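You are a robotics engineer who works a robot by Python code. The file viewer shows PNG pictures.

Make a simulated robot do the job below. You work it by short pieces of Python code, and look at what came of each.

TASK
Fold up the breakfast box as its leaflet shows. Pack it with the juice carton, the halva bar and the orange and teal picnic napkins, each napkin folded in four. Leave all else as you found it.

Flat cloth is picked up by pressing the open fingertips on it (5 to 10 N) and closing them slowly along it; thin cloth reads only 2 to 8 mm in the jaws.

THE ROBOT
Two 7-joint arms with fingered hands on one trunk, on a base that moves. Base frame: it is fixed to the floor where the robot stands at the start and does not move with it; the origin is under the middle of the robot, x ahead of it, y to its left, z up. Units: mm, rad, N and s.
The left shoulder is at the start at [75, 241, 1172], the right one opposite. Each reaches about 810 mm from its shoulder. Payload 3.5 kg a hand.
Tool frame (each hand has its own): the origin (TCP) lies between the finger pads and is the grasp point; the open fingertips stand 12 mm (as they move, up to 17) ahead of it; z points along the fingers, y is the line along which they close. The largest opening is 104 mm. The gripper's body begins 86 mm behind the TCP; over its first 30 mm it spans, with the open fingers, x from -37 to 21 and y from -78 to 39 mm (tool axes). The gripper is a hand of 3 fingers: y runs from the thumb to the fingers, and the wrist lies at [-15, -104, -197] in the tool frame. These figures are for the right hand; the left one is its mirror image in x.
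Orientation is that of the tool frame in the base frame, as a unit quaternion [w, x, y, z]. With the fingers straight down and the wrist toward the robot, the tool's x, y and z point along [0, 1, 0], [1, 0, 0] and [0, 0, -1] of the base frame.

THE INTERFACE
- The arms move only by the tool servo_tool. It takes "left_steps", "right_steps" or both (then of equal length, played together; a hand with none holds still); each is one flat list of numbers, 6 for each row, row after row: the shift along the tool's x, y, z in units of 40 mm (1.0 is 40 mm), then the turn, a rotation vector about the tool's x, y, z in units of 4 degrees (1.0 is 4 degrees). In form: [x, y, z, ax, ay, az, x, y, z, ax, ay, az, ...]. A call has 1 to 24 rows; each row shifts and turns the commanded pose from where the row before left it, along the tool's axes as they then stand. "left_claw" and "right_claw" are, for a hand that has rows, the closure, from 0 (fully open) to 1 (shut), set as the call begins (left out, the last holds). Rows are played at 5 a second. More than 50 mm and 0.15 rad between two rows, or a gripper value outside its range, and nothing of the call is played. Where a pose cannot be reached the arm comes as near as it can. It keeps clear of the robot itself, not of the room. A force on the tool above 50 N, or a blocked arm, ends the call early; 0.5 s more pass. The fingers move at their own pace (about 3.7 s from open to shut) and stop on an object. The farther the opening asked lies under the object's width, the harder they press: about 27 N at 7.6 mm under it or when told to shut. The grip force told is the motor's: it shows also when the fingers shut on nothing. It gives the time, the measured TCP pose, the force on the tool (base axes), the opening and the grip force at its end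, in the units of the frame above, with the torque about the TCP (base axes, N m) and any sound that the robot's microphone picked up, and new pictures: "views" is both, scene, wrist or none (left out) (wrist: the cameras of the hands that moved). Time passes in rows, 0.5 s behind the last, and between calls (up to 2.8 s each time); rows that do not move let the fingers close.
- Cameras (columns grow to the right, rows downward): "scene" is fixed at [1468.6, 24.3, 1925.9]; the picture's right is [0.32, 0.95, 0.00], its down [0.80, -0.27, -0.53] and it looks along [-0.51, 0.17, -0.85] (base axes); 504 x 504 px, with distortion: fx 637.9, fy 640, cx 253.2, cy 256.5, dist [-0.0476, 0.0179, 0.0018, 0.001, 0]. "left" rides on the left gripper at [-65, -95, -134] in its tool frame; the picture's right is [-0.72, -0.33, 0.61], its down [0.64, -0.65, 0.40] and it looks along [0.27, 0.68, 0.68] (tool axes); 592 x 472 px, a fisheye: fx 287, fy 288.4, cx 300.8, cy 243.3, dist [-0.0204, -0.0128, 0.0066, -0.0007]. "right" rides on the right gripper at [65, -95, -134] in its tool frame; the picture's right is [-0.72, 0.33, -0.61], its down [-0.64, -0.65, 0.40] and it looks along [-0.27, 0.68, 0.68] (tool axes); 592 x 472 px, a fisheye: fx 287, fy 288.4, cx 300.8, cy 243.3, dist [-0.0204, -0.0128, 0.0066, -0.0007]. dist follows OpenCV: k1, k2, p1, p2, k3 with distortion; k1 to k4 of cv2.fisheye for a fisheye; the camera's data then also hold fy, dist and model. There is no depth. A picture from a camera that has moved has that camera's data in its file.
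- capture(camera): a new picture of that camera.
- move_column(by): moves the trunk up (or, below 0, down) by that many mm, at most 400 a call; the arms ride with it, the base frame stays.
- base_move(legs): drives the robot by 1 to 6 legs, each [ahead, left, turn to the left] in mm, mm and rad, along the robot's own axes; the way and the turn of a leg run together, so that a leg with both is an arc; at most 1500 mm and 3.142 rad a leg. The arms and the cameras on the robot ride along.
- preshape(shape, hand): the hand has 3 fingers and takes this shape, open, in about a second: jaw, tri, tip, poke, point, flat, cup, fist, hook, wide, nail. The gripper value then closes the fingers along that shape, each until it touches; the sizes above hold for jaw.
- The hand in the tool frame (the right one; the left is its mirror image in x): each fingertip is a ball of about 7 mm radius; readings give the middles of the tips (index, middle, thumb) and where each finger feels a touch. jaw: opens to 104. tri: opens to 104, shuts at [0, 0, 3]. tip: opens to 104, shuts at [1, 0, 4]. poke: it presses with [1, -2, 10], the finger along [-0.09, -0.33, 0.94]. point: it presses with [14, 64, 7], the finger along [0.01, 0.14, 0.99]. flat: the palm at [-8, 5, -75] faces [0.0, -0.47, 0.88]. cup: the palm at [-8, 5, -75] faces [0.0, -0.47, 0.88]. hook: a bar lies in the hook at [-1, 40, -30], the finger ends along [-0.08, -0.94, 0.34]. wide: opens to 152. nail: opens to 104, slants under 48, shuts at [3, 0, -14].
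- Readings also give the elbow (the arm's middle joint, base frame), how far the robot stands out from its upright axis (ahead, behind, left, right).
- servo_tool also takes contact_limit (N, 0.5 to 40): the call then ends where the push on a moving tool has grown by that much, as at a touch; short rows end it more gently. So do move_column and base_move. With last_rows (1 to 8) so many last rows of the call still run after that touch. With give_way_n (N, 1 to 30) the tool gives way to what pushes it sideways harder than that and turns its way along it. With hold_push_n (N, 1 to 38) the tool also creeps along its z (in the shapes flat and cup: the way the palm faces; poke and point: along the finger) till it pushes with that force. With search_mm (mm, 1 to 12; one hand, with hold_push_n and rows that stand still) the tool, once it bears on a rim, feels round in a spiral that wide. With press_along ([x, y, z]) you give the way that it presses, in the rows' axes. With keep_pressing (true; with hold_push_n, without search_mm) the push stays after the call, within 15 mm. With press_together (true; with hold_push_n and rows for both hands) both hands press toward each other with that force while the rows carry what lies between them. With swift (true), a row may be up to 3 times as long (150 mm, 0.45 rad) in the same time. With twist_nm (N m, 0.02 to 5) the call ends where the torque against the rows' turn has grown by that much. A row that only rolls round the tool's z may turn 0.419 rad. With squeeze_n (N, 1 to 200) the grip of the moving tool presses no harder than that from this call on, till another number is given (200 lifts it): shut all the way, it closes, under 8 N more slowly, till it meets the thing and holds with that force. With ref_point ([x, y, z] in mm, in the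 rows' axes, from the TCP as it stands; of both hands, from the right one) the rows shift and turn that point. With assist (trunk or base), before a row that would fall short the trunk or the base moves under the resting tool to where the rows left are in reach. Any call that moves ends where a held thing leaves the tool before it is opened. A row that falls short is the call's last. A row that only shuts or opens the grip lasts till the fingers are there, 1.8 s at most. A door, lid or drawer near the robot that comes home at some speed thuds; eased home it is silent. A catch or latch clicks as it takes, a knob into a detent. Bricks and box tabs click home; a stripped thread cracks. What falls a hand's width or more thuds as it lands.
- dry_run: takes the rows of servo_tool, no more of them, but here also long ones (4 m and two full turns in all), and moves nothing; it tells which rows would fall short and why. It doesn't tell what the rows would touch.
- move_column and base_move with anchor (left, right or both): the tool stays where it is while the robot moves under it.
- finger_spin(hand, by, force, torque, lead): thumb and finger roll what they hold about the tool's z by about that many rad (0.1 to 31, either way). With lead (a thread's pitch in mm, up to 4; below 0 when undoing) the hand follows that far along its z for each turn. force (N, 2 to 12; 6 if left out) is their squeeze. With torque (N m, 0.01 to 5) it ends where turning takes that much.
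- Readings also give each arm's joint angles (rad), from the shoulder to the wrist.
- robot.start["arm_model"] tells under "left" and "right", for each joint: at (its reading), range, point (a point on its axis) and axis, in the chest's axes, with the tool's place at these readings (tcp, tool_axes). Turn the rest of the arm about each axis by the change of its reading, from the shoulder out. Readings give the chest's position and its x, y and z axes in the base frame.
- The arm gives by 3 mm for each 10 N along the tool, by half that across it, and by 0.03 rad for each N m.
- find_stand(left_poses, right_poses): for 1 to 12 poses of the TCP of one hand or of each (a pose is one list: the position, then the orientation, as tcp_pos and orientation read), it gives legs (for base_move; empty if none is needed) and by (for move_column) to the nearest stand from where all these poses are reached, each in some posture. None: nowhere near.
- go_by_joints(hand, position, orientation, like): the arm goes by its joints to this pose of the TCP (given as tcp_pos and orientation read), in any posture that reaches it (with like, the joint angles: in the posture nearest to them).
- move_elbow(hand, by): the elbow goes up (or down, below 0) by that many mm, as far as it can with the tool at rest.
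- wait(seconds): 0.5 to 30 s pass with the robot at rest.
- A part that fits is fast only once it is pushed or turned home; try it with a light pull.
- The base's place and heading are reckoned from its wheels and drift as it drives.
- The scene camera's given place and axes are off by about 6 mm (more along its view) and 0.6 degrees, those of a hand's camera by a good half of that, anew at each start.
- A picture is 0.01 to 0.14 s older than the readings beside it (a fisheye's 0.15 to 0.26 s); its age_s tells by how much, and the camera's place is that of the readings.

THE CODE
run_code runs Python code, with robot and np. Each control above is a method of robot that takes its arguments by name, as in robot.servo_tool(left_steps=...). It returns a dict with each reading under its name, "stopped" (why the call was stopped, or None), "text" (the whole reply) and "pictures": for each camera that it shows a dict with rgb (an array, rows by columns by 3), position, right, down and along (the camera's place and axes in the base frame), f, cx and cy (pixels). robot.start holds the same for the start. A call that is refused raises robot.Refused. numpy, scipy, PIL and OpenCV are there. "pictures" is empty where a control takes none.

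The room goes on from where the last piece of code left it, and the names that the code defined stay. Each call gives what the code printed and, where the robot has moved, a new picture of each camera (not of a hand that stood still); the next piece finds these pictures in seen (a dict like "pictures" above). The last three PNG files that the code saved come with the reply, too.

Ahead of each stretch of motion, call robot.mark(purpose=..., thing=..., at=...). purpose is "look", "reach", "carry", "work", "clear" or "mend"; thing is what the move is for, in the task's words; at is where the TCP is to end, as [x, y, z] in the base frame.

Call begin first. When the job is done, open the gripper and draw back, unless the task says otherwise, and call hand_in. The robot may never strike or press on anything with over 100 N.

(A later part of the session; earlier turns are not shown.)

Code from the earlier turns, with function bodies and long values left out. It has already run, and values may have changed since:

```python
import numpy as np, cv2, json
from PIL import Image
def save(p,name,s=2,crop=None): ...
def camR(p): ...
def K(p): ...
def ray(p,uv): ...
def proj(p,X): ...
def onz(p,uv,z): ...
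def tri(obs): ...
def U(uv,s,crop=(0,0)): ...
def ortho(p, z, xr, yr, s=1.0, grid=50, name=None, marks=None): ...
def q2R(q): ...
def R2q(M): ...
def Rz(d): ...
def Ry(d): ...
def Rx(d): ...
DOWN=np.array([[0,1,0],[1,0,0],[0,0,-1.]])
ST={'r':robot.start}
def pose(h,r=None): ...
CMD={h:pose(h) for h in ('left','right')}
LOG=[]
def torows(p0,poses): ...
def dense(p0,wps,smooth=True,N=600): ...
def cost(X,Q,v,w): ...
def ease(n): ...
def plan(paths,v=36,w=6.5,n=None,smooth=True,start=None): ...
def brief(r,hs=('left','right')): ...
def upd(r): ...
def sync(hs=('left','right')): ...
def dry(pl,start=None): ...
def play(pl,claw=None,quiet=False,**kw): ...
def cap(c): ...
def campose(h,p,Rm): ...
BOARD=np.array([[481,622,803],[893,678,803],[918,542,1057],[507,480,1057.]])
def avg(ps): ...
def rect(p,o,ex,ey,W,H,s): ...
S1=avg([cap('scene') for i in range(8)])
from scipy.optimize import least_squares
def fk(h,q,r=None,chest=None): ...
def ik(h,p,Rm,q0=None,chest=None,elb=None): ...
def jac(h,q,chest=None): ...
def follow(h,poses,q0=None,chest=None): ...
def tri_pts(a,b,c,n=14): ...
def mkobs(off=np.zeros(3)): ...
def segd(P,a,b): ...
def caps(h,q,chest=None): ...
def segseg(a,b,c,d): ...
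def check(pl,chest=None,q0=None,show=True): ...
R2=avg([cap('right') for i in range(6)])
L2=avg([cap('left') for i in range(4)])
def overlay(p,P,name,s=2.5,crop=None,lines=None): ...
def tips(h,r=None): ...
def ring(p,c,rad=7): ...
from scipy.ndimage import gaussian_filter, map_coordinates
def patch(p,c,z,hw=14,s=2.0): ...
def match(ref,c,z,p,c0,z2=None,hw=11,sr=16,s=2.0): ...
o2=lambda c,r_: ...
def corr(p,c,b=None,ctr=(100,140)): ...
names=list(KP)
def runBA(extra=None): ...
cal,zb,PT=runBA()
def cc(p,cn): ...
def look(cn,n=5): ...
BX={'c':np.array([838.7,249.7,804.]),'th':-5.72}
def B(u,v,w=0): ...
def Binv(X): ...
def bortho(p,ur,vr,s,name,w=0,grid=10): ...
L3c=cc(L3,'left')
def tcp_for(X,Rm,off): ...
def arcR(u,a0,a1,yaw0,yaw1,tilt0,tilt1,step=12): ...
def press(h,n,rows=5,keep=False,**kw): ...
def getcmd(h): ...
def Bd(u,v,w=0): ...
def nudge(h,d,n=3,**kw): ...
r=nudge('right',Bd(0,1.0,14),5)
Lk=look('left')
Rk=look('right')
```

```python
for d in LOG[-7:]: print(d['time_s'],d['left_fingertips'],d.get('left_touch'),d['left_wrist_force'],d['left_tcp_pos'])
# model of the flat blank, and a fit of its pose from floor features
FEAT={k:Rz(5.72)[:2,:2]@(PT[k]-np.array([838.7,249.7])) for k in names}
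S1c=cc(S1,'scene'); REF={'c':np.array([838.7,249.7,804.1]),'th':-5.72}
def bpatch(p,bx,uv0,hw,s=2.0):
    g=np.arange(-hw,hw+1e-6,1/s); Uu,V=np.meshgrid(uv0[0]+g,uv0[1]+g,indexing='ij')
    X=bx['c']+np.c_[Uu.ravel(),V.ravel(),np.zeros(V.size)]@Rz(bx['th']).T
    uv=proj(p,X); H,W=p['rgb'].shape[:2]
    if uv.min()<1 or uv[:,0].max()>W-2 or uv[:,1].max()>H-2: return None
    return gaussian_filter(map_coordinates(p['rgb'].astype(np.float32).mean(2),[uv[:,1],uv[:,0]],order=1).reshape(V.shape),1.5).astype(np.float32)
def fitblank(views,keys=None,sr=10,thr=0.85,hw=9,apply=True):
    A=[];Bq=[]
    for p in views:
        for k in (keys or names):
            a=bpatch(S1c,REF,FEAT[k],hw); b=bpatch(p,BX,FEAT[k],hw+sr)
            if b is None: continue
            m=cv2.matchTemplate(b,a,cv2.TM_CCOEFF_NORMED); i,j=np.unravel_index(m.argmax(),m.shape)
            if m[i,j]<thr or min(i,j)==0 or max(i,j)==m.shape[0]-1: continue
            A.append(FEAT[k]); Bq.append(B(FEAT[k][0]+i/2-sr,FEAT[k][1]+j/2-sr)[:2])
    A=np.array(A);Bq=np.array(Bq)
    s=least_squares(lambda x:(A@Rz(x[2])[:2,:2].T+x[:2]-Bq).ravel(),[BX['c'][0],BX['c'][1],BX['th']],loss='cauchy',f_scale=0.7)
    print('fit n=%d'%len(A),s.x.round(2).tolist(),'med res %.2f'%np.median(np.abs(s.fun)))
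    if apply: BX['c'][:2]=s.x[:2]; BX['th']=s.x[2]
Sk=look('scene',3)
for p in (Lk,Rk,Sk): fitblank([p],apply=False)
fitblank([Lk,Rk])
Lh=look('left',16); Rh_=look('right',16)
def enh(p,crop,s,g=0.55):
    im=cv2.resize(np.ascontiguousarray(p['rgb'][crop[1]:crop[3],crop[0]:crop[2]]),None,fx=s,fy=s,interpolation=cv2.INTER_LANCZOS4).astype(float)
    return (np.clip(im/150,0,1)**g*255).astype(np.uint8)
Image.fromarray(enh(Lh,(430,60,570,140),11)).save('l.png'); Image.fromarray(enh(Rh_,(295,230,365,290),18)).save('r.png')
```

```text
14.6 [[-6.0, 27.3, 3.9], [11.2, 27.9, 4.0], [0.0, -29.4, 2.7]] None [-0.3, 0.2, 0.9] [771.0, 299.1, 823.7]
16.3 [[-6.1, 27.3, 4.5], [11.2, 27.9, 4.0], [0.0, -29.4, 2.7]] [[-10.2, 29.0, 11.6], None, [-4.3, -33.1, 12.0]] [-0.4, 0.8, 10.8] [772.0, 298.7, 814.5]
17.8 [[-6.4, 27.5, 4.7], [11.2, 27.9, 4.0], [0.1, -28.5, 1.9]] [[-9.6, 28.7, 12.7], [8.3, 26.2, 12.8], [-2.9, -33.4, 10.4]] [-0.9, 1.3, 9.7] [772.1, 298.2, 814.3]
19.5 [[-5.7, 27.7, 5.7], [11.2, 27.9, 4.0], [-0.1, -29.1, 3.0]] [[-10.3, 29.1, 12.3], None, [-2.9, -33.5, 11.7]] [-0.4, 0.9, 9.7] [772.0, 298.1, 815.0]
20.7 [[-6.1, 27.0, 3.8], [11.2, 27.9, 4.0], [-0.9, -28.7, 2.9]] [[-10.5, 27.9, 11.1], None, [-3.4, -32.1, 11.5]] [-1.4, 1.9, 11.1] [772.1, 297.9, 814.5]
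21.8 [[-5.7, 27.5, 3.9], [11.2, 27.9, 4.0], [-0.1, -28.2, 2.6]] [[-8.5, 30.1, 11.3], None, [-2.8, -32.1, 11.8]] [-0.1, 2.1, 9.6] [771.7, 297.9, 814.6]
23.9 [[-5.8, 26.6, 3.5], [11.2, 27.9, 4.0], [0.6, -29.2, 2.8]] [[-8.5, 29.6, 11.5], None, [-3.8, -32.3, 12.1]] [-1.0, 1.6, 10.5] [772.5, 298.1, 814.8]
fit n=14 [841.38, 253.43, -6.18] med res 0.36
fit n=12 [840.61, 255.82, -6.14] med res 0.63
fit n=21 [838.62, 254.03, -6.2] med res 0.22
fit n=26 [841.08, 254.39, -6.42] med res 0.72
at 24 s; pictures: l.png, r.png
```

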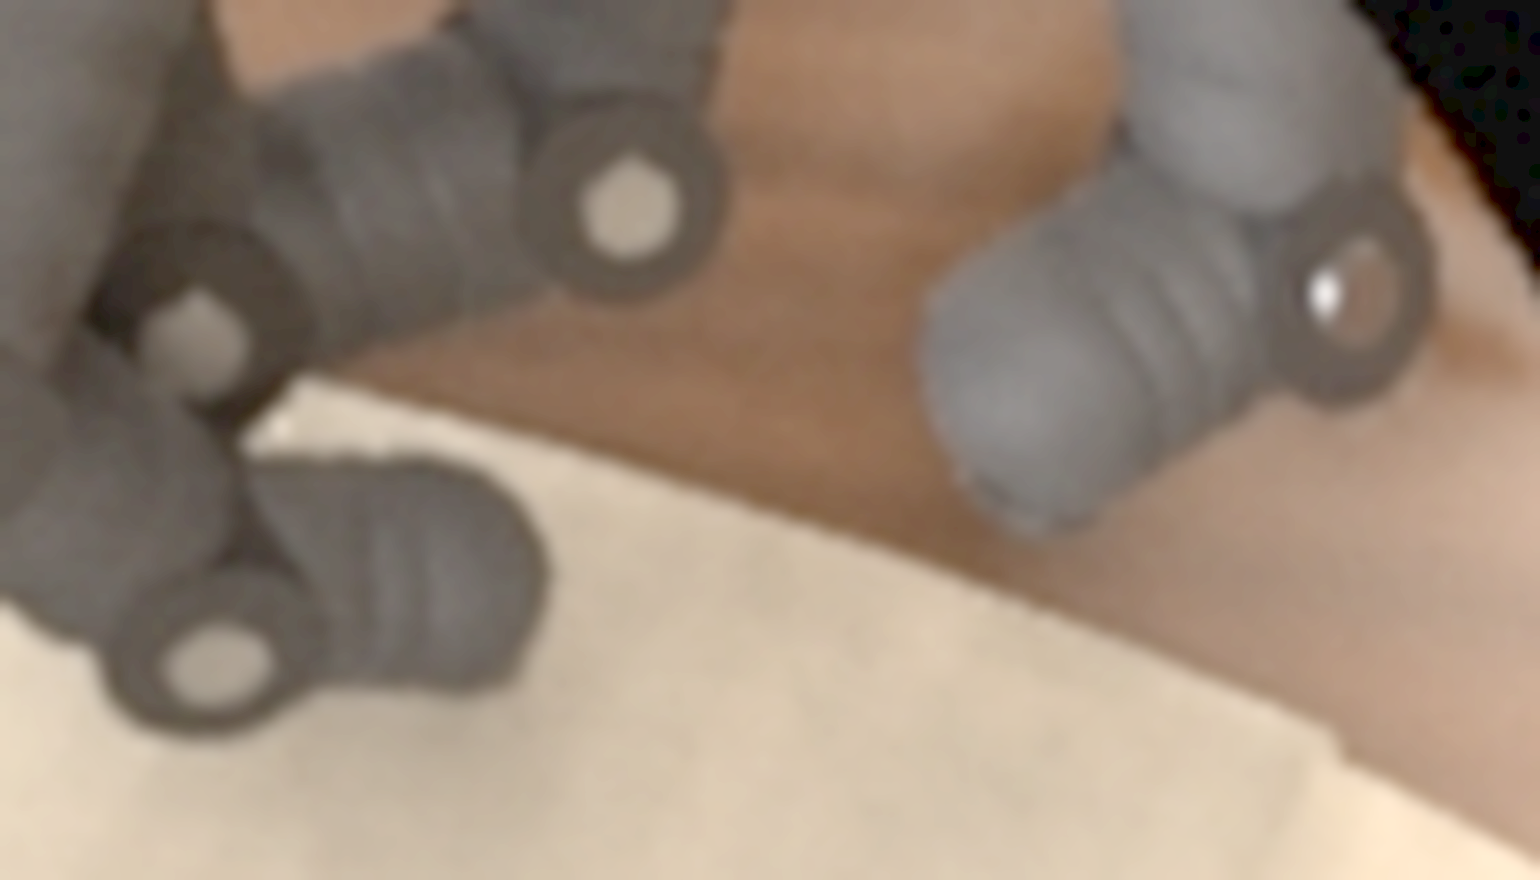

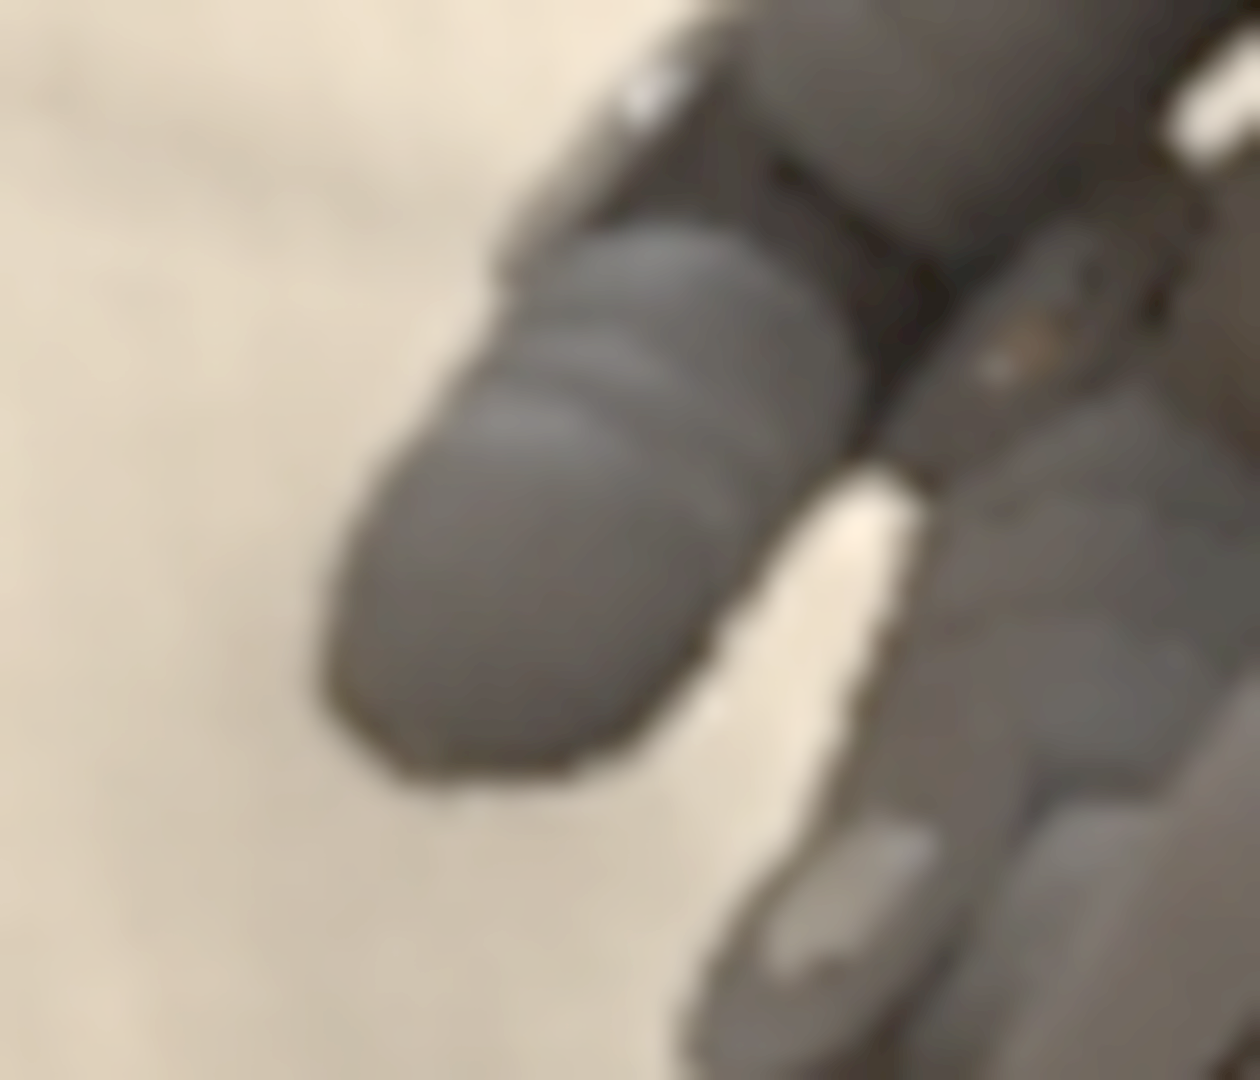

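```python
getcmd('left')
robot.mark(purpose='mend',thing='breakfast box',at=[768,286,814])
p,Rm=CMD['left']
ps=[(p,Rm)]*2+[(p+Bd(0,-14)*(i+1)/5,Rm) for i in range(5)]+[(p+Bd(0,-14),Rm)]*2
r=play({'left':ps},hold_push_n=18,keep_pressing=True); print(r['left_fingertips'],r['left_wrist_torque'])
Lk=look('left'); Rk=look('right'); Sk=look('scene',3)
for p in (Lk,Rk,Sk): fitblank([p],apply=False,sr=18)
```

```text
t=26.2 stopped=None
 left p=[772.1 285.5 814. ] err=[2.6 0.7 5.9]/0.4deg F=[0.4, 4.0, 16.4] w=38.4 g=1.5 el=[414.0, 425.0, 989.0]
 right p=[727.  128.7 808.2] err=[-0.6 -0.   1. ]/0.3deg F=[-0.1, 0.0, -0.2] w=29.1 g=0.0 el=[414.0, -115.0, 983.0]
  * left_mean force: [-0.5, 4.82, 17.2]
  * left_still pressing with: 18
  * left_touch: [[-10.1, 25.3, 10.7], [7.1, 24.1, 11.9], [-0.4, -28.2, 11.3]]
  * right_mean force: [-0.12, 0.06, -0.3]
  * left joints allow a turn about the tool's z of: [0.698, -1.222]
[[-6.0, 23.8, 2.6], [11.1, 25.3, 2.6], [1.8, -23.9, 2.0]] [-0.05, 0.13, -0.06]
fit n=11 [841.32, 250.31, -5.91] med res 0.35
fit n=15 [840.4, 252.55, -5.82] med res 0.76
fit n=22 [838.53, 250.94, -5.91] med res 0.23
at 26 s; pictures: scene, left
```

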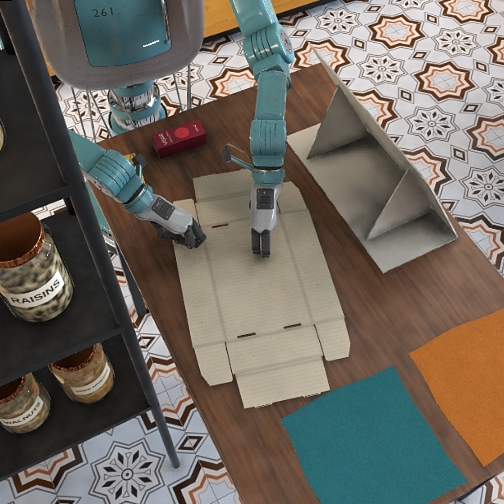

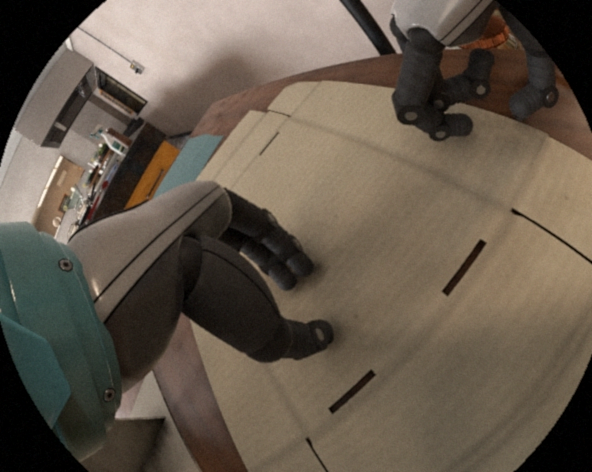

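```python
fitblank([Lk,Rk],sr=18)
ortho(cc(R2,'right'),800,(400,1150),(-120,260),2.0,50,'o1.png')
ortho(Sk,800,(400,1150),(-120,260),2.0,50,'o2.png')
ortho(L3c,800,(400,1150),(-120,260),2.0,50,'o3.png')
R2c=cc(R2,'right'); L2c=cc(L2,'left')
print('shelf far corner top',tri([(R2c,U((1005,320),2.5)),(L3c,U((812,183),2.5)),(L2c,U((1005,185),2.5))]))
print('shelf far corner bottom',tri([(R2c,U((995,348),2.5)),(L3c,U((822,209),2.5)),(L2c,U((1020,203),2.5))]))
```

```text
fit n=26 [840.83, 251.22, -6.07] med res 0.94
shelf far corner top (array([928.2, -12.2, 956.1]), [9.6, 2.5, 10.8])
shelf far corner bottom (array([933.5, -18.1, 931.1]), [5.7, 6.8, 5.6])
at 26 s; pictures: o1.png, o2.png, o3.png
```

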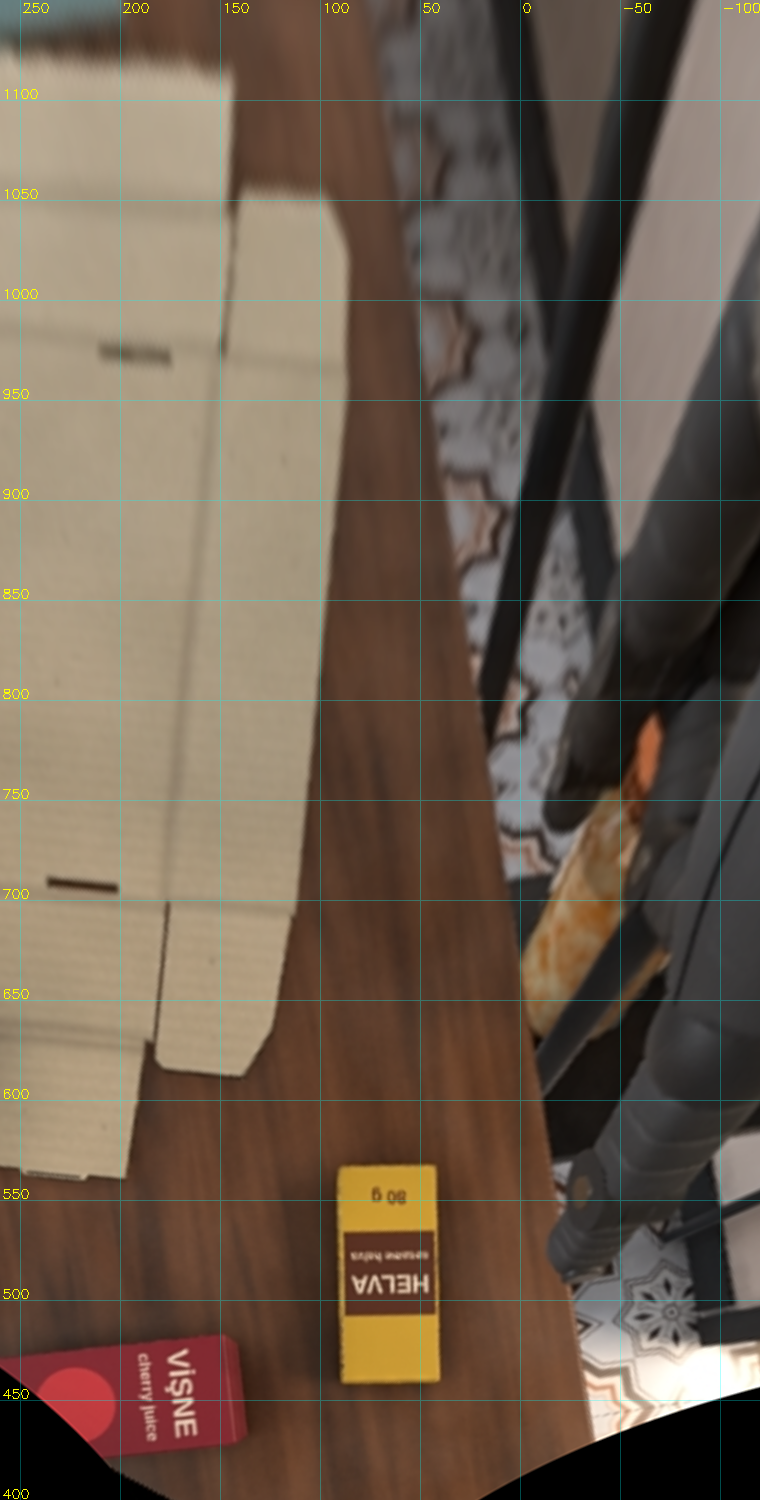

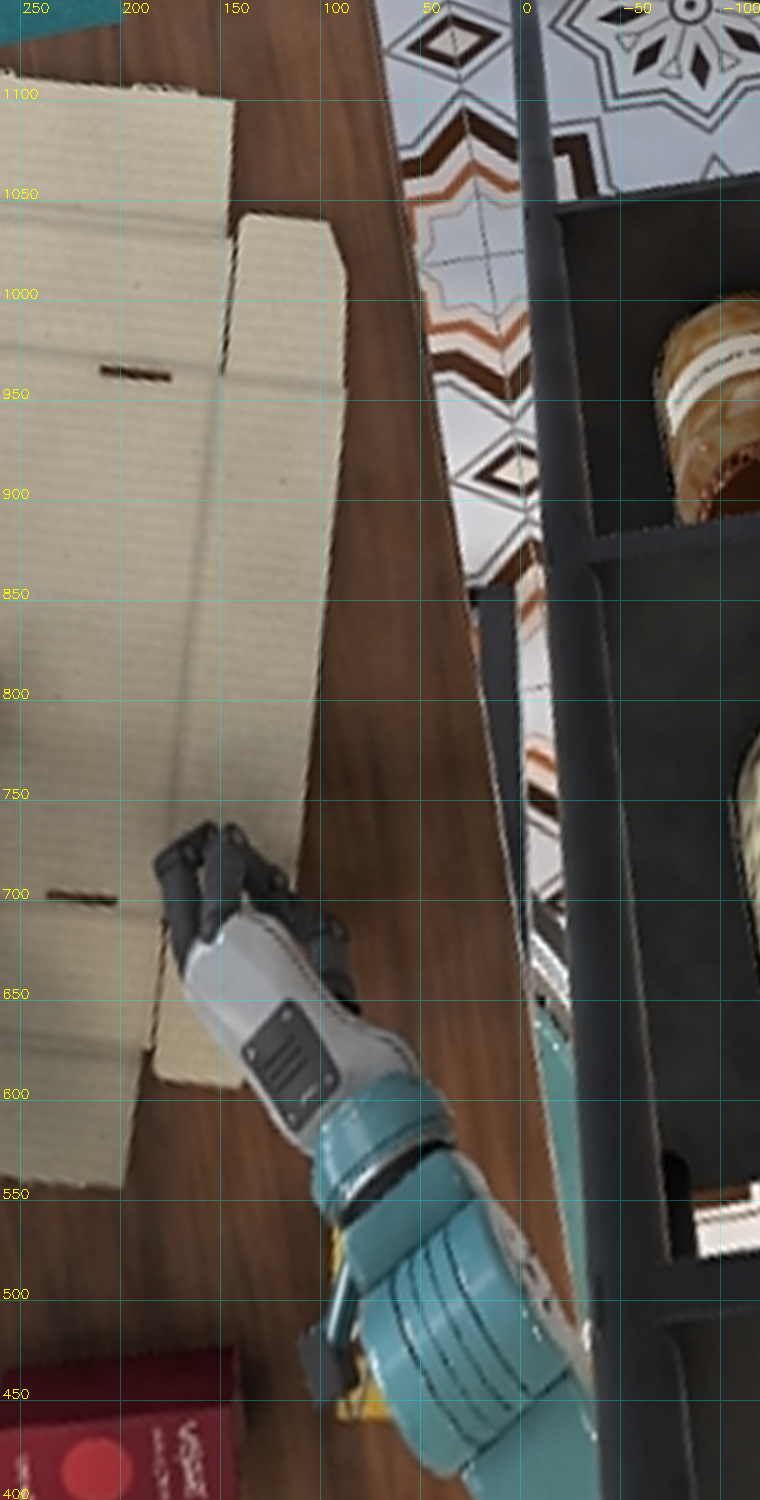

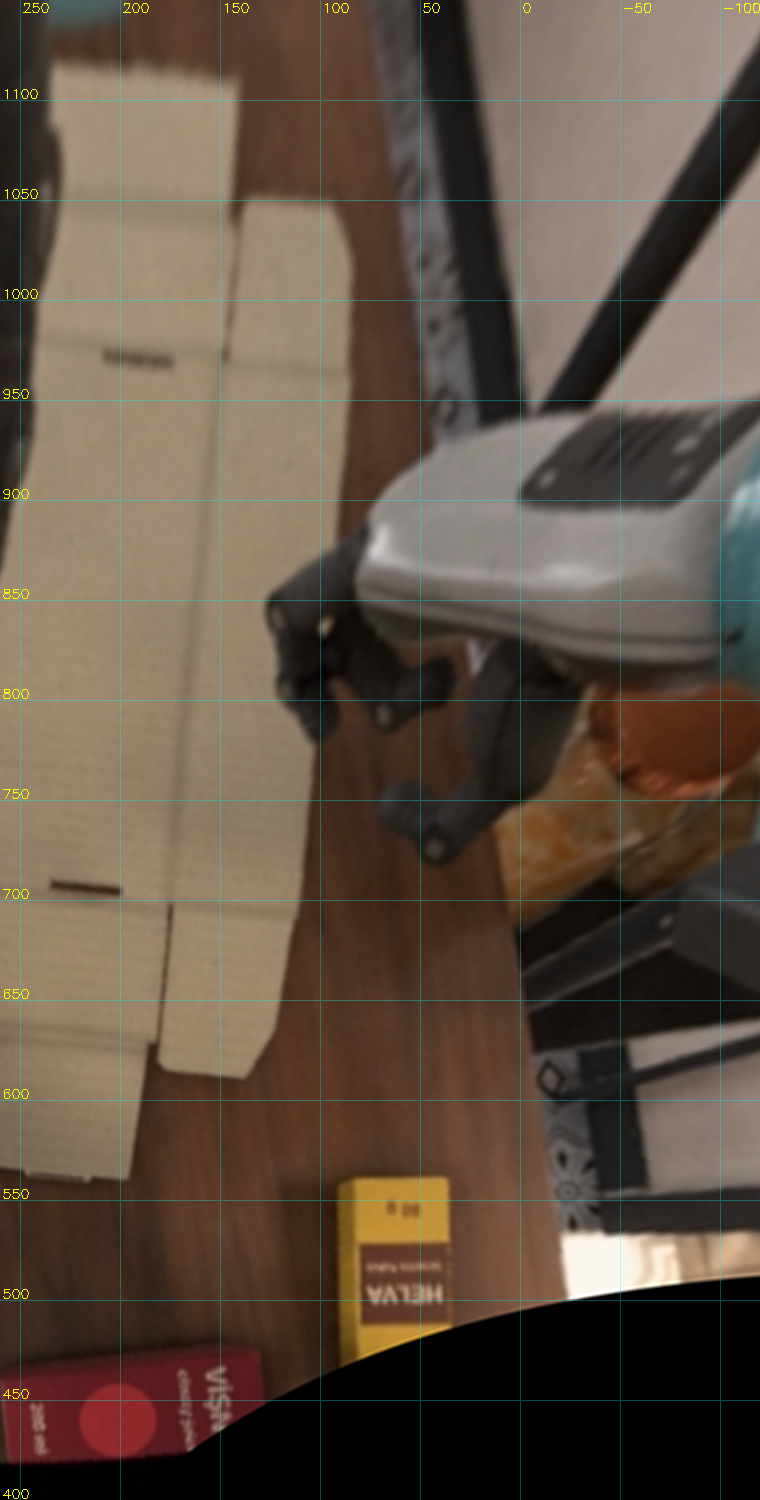

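```python
def mkobs(off=np.zeros(3)):
    st=tri_pts(BOARD[0],BOARD[1],BOARD[2],24)+tri_pts(BOARD[0],BOARD[2],BOARD[3],24)
    st+=tri_pts((590,458,803),(566,630,803),(585,508,1010.))+tri_pts((836,492,803),(812,665,803),(832,543,1010.))
    zs=np.arange(700,1700,15.)
    sh=[(686,-50,z) for z in zs]+[(938,-15,z) for z in zs]+[(686+252*t,-54+35*t,z) for t in np.linspace(0,1,24) for z in (930,955,1350)]
    return {'stand':np.array(st)+off,'shelf':np.array(sh,float)+off}
OBS=mkobs()
def caps(h,q,chest=None):
    p,T,J=fk(h,q,chest=chest); s=1 if h=='right' else -1
    W=lambda x,y,z:p+T@np.array([s*x,y,z],float)
    return {'up':(J[1],J[3],55),'fore':(J[3],J[5],46),'wr':(J[5],W(-10,-55,-150),40),'cam':(W(65,-95,-134),W(70,-108,-150),20),'hand':(W(-6,-35,-130),W(0,28,-75),24),'fing':(W(0,38,-70),W(0,52,-38),12),'th':(W(0,-30,-90),W(0,-50,-50),15)}
IDX=np.array([2.1,29.5,-14.])
BX0={'c':BX['c'].copy(),'th':BX['th']}
BX.update(c=np.array([846,155,802.8]),th=-2.0)
def Ri(yaw,tilt,roll=0): return Rz(yaw)@Ry(tilt)@Rx(roll)@DOWN
def arcI(u,a0,a1,Rf,step=10):
    out=[]
    for a in np.linspace(a0,a1,int(abs(a1-a0)/step)+1):
        c,s=np.cos(np.radians(a)),np.sin(np.radians(a)); rr=np.interp(a,[0,12,115],[61,58,47]); n=8.5
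        Rm=Rf(a); out.append((tcp_for(B(u,-85.5-rr*c-n*s,-1.5+rr*s-n*c),Rm,IDX),Rm))
    return out
for yaw,roll,u in [(-55,0,-60),(-55,12,-60),(-45,10,-60),(-65,20,-60)]:
    R0_=Ri(yaw,19,roll); print('---',yaw,roll,R0_[:,2])
    pre=(tcp_for(B(u,-161,25),R0_,IDX),R0_)
    Rh2=Rz(-14)@DOWN
    pl=plan({'right':[((740,95,850),Rz(5)@DOWN),pre,(tcp_for(B(u,-161,-11),R0_,IDX),R0_)],'left':[(B(-65,40,11),Rh2)]})
    qq=check(pl)
    check(plan({'right':arcI(u,0,115,lambda a:Ri(yaw+a*0.1,19-a*0.08,roll))},start={'right':pl['right'][-1]}),q0=qq)
BX.update(BX0)
```

```text
--- -55 0 [-0.2  0.3 -0.9]
left n 20 maxerr 0.0 {'stand': (59, 'fore', 0), 'shelf': (187, 'cam', 19), 'table': (117, 'wr', 0)} elbow [ 431.3  355.7 1012.4] q [1.09, -0.04, -0.64, 0.83, 0.32, -1.03, 0.28] margin 0.37
right n 20 maxerr 4.6 {'stand': (320, 'cam', 8), 'shelf': (12, 'hand', 17), 'table': (108, 'wr', 19)} elbow [ 456.8  -30.3 1080. ] q [1.32, -0.18, -0.45, 0.26, 0.04, -1.3, 1.32] margin 0.22
 arms apart (17, 'cam', 'cam', 9)
right n 5 maxerr 6.1 {'stand': (288, 'cam', 4), 'shelf': (36, 'wr', 0), 'table': (111, 'wr', 0)} elbow [ 445.8   28.1 1114.6] q [1.42, -0.38, -0.54, 0.16, -0.06, -1.29, 1.32] margin 0.02
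 arms apart (-24, 'wr', 'cam', 4)
--- -55 12 [-0.   0.4 -0.9]
left n 20 maxerr 0.0 {'stand': (59, 'fore', 0), 'shelf': (187, 'cam', 19), 'table': (117, 'wr', 0)} elbow [ 431.3  355.7 1012.4] q [1.09, -0.04, -0.64, 0.83, 0.32, -1.03, 0.28] margin 0.37
right n 20 maxerr 0.0 {'stand': (322, 'cam', 7), 'shelf': (6, 'hand', 17), 'table': (102, 'wr', 19)} elbow [ 429.3  -64.1 1009.3] q [1.06, -0.07, -0.42, 0.76, 0.02, -1.39, 1.41] margin 0.33
 arms apart (20, 'cam', 'cam', 9)
right n 5 maxerr 0.0 {'stand': (305, 'cam', 4), 'shelf': (28, 'wr', 0), 'table': (105, 'wr', 0)} elbow [ 428.9  -23.5 1022.6] q [1.1, -0.2, -0.56, 0.83, -0.07, -1.44, 1.39] margin 0.20
 arms apart (-8, 'wr', 'cam', 4)
--- -45 10 [-0.1  0.3 -0.9]
left n 19 maxerr 0.0 {'stand': (59, 'fore', 0), 'shelf': (187, 'cam', 18), 'table': (117, 'wr', 0)} elbow [ 431.3  355.7 1012.4] q [1.09, -0.04, -0.64, 0.83, 0.32, -1.03, 0.28] margin 0.37
right n 19 maxerr 0.0 {'stand': (322, 'cam', 7), 'shelf': (5, 'hand', 16), 'table': (103, 'wr', 18)} elbow [ 430.4  -73.5 1009.3] q [1.07, -0.04, -0.45, 0.78, 0.1, -1.38, 1.22] margin 0.36
 arms apart (19, 'cam', 'cam', 9)
right n 4 maxerr 0.0 {'stand': (310, 'cam', 3), 'shelf': (21, 'wr', 0), 'table': (111, 'wr', 0)} elbow [ 429.1  -37.3 1016.9] q [1.09, -0.15, -0.58, 0.89, 0.01, -1.43, 1.2] margin 0.25
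 arms apart (-5, 'wr', 'cam', 3)
--- -65 20 [ 0.2  0.4 -0.9]
left n 22 maxerr 0.0 {'stand': (59, 'fore', 0), 'shelf': (187, 'cam', 21), 'table': (117, 'wr', 0)} elbow [ 431.3  355.7 1012.4] q [1.09, -0.04, -0.64, 0.83, 0.32, -1.03, 0.28] margin 0.37
right n 22 maxerr 0.0 {'stand': (321, 'cam', 8), 'shelf': (9, 'hand', 19), 'table': (95, 'wr', 21)} elbow [413.4 -61.4 987.5] q [0.97, -0.08, -0.38, 0.89, -0.09, -1.38, 1.66] margin 0.32
 arms apart (23, 'cam', 'cam', 9)
right n 5 maxerr 0.0 {'stand': (310, 'cam', 4), 'shelf': (33, 'wr', 0), 'table': (98, 'wr', 0)} elbow [ 417.7  -19.8 1006.9] q [1.04, -0.21, -0.53, 0.9, -0.18, -1.43, 1.62] margin 0.19
 arms apart (-2, 'wr', 'cam', 4)
at 26 s; pictures: none, as the robot has not moved
```

```python
getcmd('left'); getcmd('right')
Rh=Rz(-16)@DOWN
Rk0=Ri(-48,0,8)
pL=CMD['left'][0]
pl=plan({'left':[(pL+[0,0,20],None),(B(-66,36,24),Rh)],'right':[((735,105,850),Rz(30)@DOWN),((752,60,862),Rz(-5)@DOWN),((770,45,850),Rk0)]})
check(pl)
robot.mark(purpose='reach',thing='breakfast box',at=[770,45,850])
r=play(pl,claw={'left':0.0})
r=upd(robot.preshape(shape='hook',hand='right')); brief(r); print(r['right_fingertips'],r['left_fingertips'])
Lk=look('left'); Rk=look('right')
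save(Lk,'l.png',2.5); save(Rk,'r.png',2.5)
```

```text
left n 17 maxerr 0.0 {'stand': (49, 'fore', 16), 'shelf': (284, 'cam', 0), 'table': (112, 'wr', 0)} elbow [418.8 426.  996.9] q [1.02, 0.19, -0.57, 1.05, 0.48, -1.11, 0.11] margin 0.59
right n 17 maxerr 0.0 {'stand': (332, 'fing', 0), 'shelf': (34, 'hand', 16), 'table': (119, 'wr', 0)} elbow [ 430.   -49.1 1014.2] q [1.09, -0.1, -0.65, 0.93, -0.16, -1.53, 1.42] margin 0.30
 arms apart (73, 'cam', 'cam', 11)
t=30.9 stopped=None
 left p=[779.1 294.  827. ] err=[ 0.1 -0.   0.3]/0.2deg F=[-0.9, -0.3, 0.3] w=103.8 g=0.0 el=[420.0, 426.0, 996.0]
 right p=[770.1  45.3 850.5] err=[0.1 0.3 0.5]/0.3deg F=[-0.2, 0.0, -0.3] w=29.1 g=0.0 el=[439.0, -66.0, 1023.0]
  * left joints allow a turn about the tool's z of: [0.698, -1.222]
  * right joints allow a turn about the tool's z of: [0.349, -2.094]
t=32.5 stopped=None
 left p=[779.1 294.  827. ] err=[ 0.1 -0.   0.3]/0.2deg F=[-0.7, -0.3, 0.4] w=103.8 g=0.1 el=[420.0, 426.0, 996.0]
 right p=[770.2  45.1 850.4] err=[0.2 0.1 0.4]/0.3deg F=[-0.1, -0.1, -0.3] w=40.0 g=0.1 el=[439.0, -66.0, 1023.0]
[[8.1, 34.5, -15.7], [-11.8, 39.7, -9.2], [49.6, 48.9, -42.7]] [[-6.5, 57.7, 3.0], [10.4, 59.9, 4.2], [0.2, -60.2, 1.7]]
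at 33 s; pictures: scene, right, left, l.png, r.png
```

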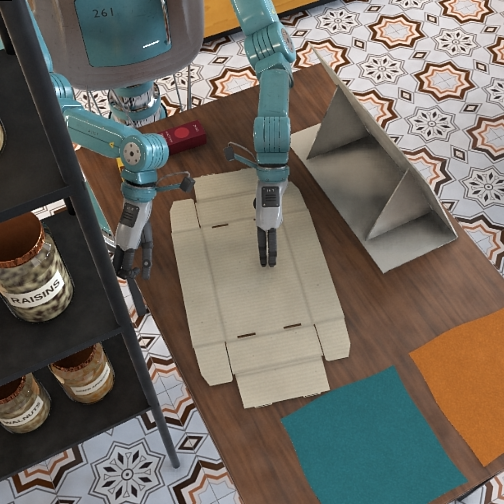

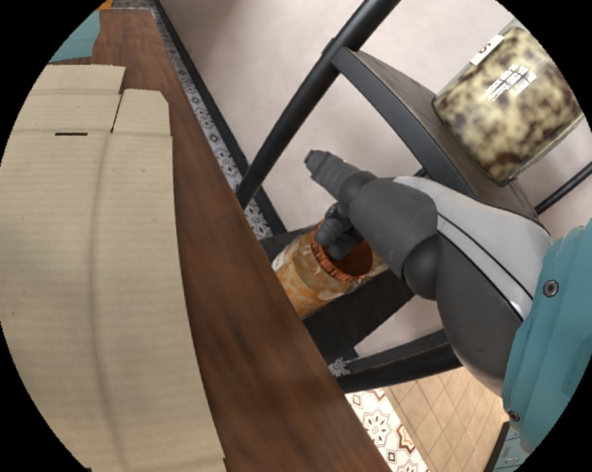

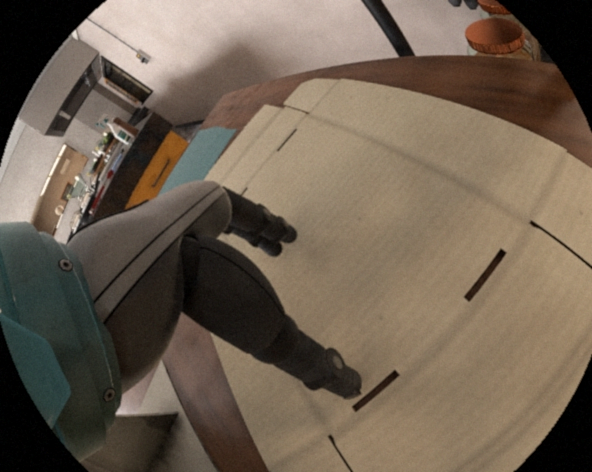

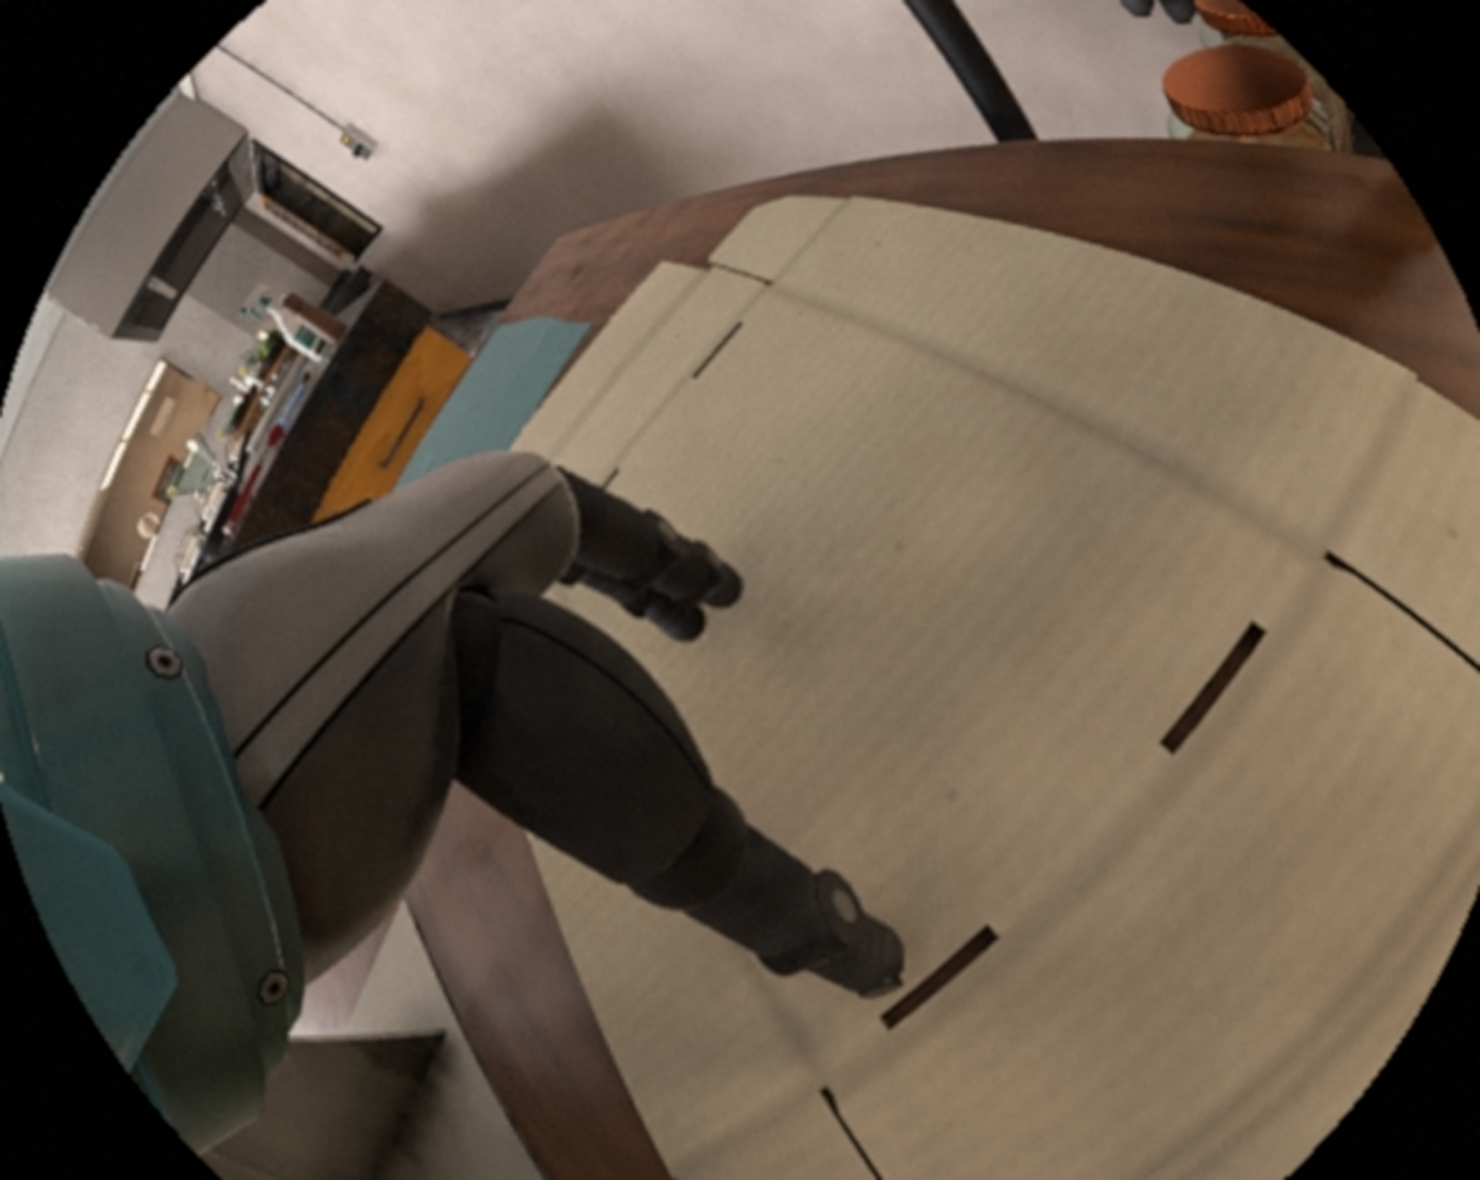

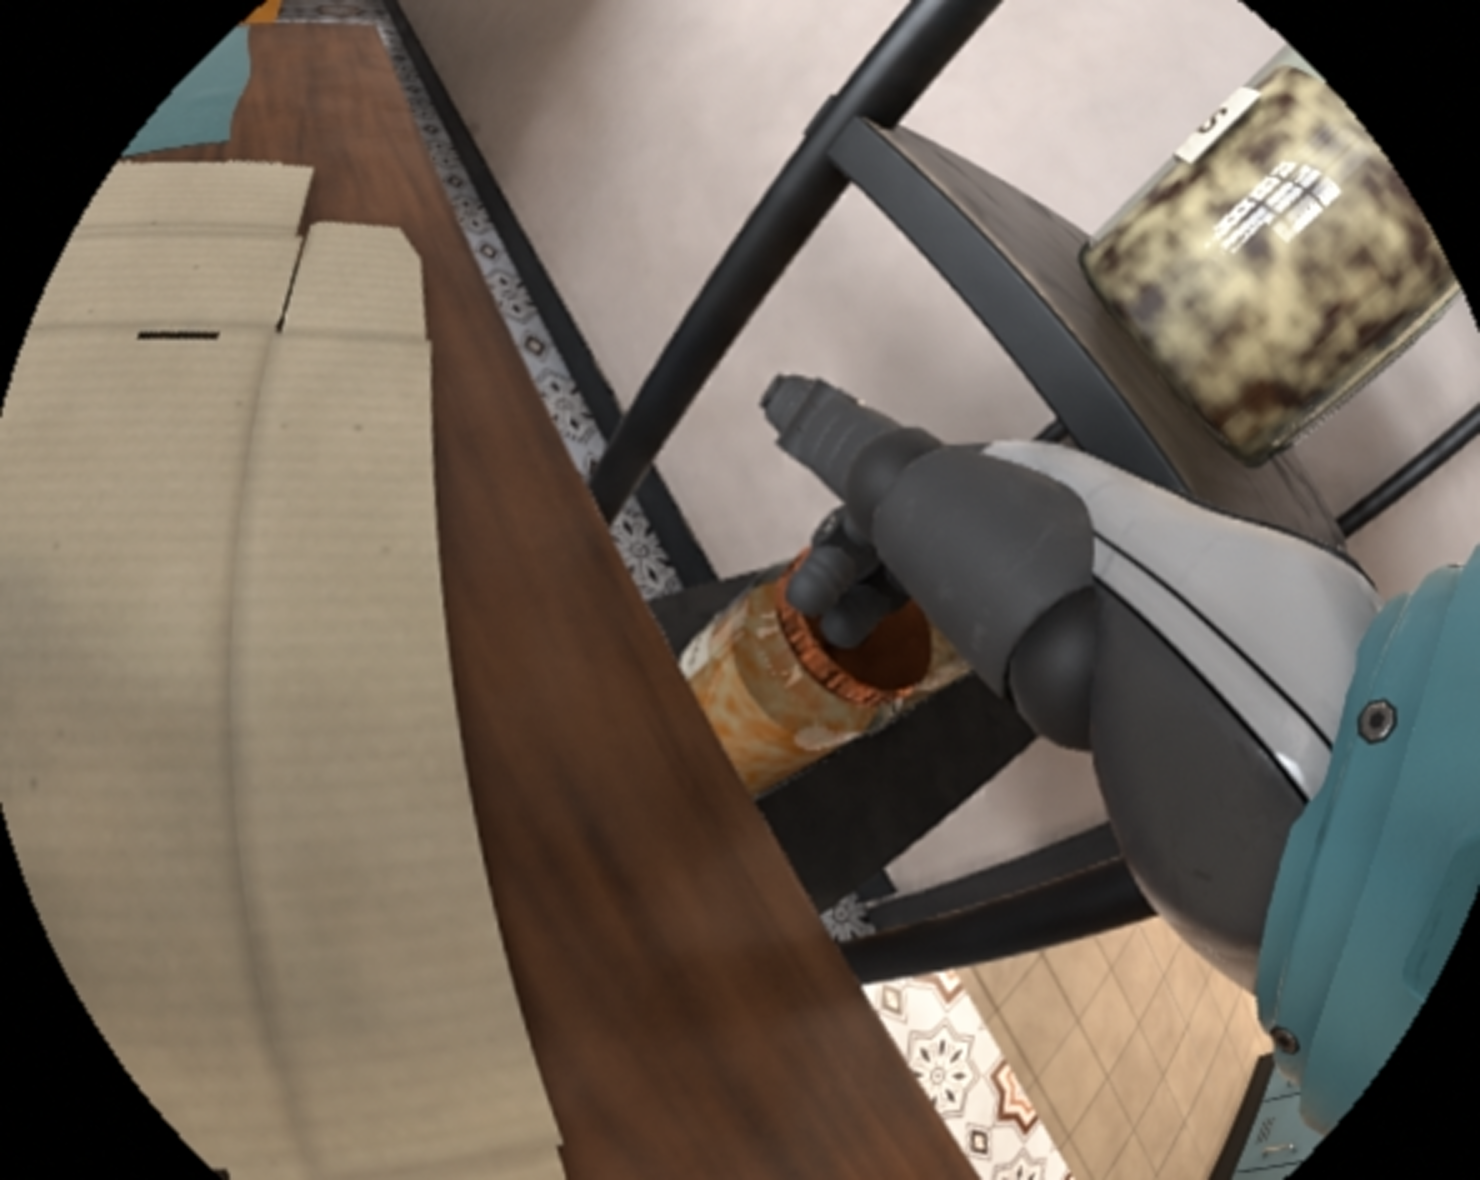

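```python
R5=Rk; L5=Lk
fitblank([Lk,Rk])
def moved(p,Rm,c0,th0,c1,th1,f):
    c=c0+(c1-c0)*f; Z=Rz((th1-th0)*f); return (c+Z@(p-c0),Z@Rm)
c0=BX['c'].copy(); th0=BX['th']; c1=np.array([846,155,c0[2]]); th1=-2.0
pl=plan({'left':[(CMD['left'][0]+[0,0,-12],None)]},v=10)
pe=pl['left'][-1]
check({'left':[moved(*pe,c0,th0,c1,th1,f) for f in np.linspace(0,1,6)]})
robot.mark(purpose='work',thing='breakfast box',at=[float(x) for x in moved(*pe,c0,th0,c1,th1,1)[0]])
r=play(pl,quiet=True)
ps=[pe]*3+[moved(*pe,c0,th0,c1,th1,f) for f in np.linspace(0,0.33,5)[1:]]
r=play({'left':ps},hold_push_n=7,keep_pressing=True)
BX['c']=c0+(c1-c0)*0.2
Lk=look('left',3); Sk=look('scene',2)
fitblank([Sk],sr=24,apply=False); fitblank([Lk],sr=24)
```

```text
fit n=20 [841.69, 250.13, -5.97] med res 0.55
left n 6 maxerr 0.0 {'stand': (53, 'fore', 0), 'shelf': (180, 'cam', 5), 'table': (124, 'wr', 5)} elbow [ 430.3  354.3 1008.8] q [1.07, -0.04, -0.64, 0.86, 0.28, -1.06, 0.34] margin 0.36
 arms apart (12, 'wr', 'cam', 5)
t=35.1 stopped=None
 left p=[781.2 261.9 813. ] err=[ 1.8  0.7 -1.7]/0.9deg F=[-0.2, 3.2, 6.6] w=103.8 g=0.1 el=[421.0, 403.0, 993.0]
 right p=[769.4  45.  850.1] err=[-0.6  0.   0.1]/0.3deg F=[-0.1, -0.3, -0.1] w=40.0 g=0.0 el=[439.0, -66.0, 1022.0]
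  * left_still pressing with: 7
  * left_touch: [None, [8.7, 63.8, 10.2], None]
  * left joints allow a turn about the tool's z of: [0.698, -1.047]
fit n=25 [838.47, 250.93, -5.9] med res 0.15
fit n=9 [841.65, 247.81, -5.56] med res 0.50
at 35 s; pictures: scene, left
```

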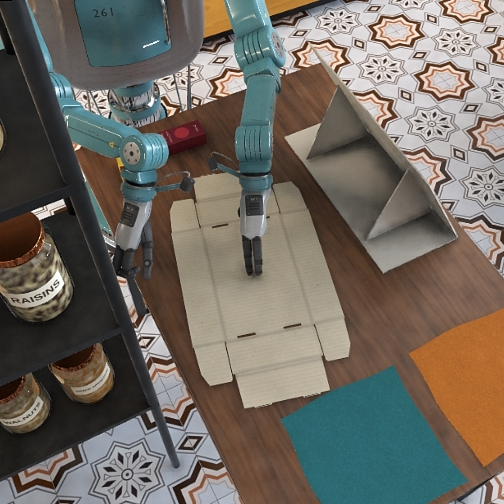

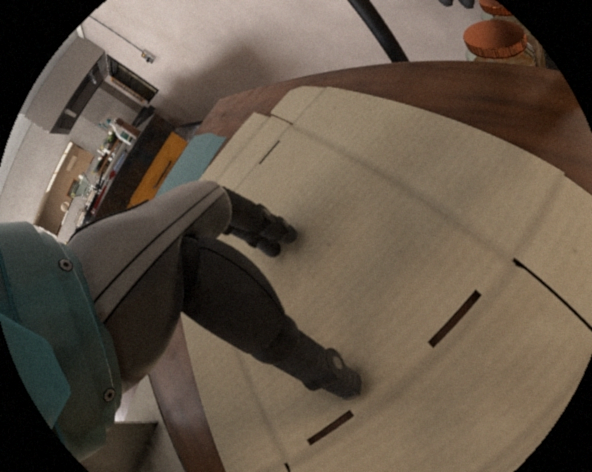

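```python
BX['c'][:2]=[841.5,250.5]; BX['th']=-5.95
robot.mark(purpose='work',thing='breakfast box',at=[785,166,798])
r=upd(robot.preshape(shape='wide',hand='left')); brief(r); print(r['left_fingertips'],tips('left'))
getcmd('left')
```

```text
t=36.0 stopped=None
 left p=[779.2 260.6 808.9] err=[-0.2 -0.6 -5.8]/0.3deg F=[-0.2, 0.3, 0.6] w=147.9 g=0.0 el=[421.0, 402.0, 993.0]
 right p=[769.7  45.  850.2] err=[-0.3  0.   0.2]/0.3deg F=[-0.1, -0.3, -0.1] w=40.0 g=0.2 el=[439.0, -66.0, 1022.0]
[[-5.7, 81.4, -12.1], [10.7, 82.0, -12.8], [0.4, -82.6, -13.7]] [[856.5 234.5 821.2]
 [861.2 250.2 821.8]
 [699.4 282.  822.4]]
at 36 s; pictures: scene, left
```

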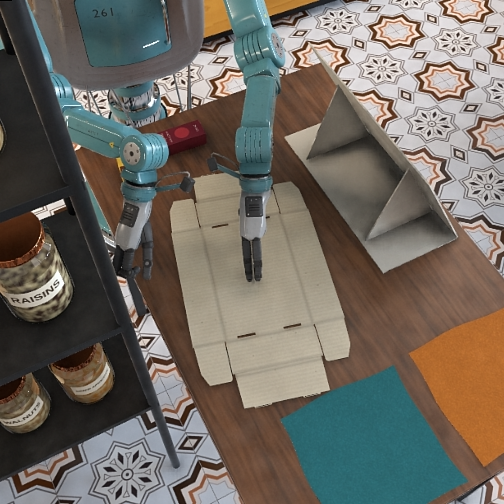

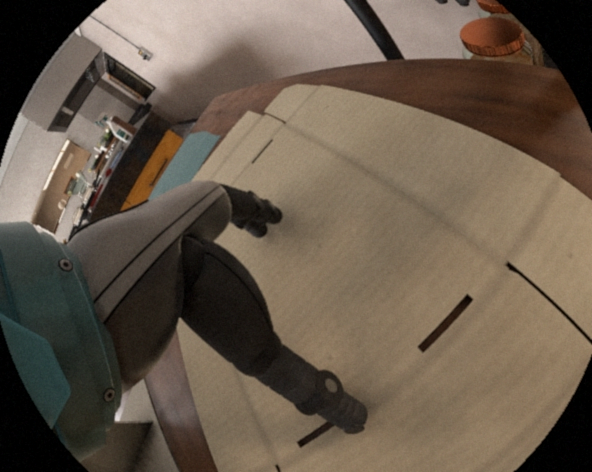

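```python
c0=BX['c'].copy(); th0=BX['th']
for u,v,yaw in [(-55,108,-6),(-55,108,0),(-60,70,-8),(-60,50,-10)]:
    pe=(B(u,v,-4),Rz(yaw)@DOWN)
    pl=plan({'left':[(B(u,v-12,6),pe[1]),pe]},v=24); print('--',u,v,yaw)
    check({'left':pl['left']+[moved(*pe,c0,th0,c1,th1,f) for f in np.linspace(0,1,6)]})
```

```text
-- -55 108 -6
left n 13 maxerr 0.0 {'stand': (30, 'fore', 7), 'shelf': (229, 'cam', 12), 'table': (108, 'wr', 12)} elbow [ 428.4  380.1 1003.5] q [1.05, 0.04, -0.59, 0.85, 0.22, -1.04, 0.42] margin 0.44
 arms apart (47, 'cam', 'cam', 12)
-- -55 108 0
left n 13 maxerr 0.0 {'stand': (36, 'fore', 6), 'shelf': (218, 'cam', 12), 'table': (108, 'wr', 12)} elbow [ 428.5  373.  1003.9] q [1.05, 0.02, -0.59, 0.84, 0.14, -1.07, 0.56] margin 0.42
 arms apart (36, 'cam', 'cam', 12)
-- -60 70 -8
left n 10 maxerr 0.0 {'stand': (48, 'fore', 3), 'shelf': (195, 'cam', 9), 'table': (108, 'wr', 9)} elbow [ 428.7  360.5 1005.5] q [1.06, -0.02, -0.62, 0.82, 0.2, -1.03, 0.45] margin 0.38
 arms apart (38, 'wr', 'cam', 9)
-- -60 50 -10
left n 9 maxerr 0.0 {'stand': (57, 'fore', 2), 'shelf': (179, 'cam', 8), 'table': (108, 'wr', 8)} elbow [ 431.   348.3 1011.2] q [1.08, -0.06, -0.63, 0.77, 0.2, -1.01, 0.43] margin 0.34
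 arms apart (22, 'wr', 'cam', 8)
at 36 s; pictures: none, as the robot has not moved
```

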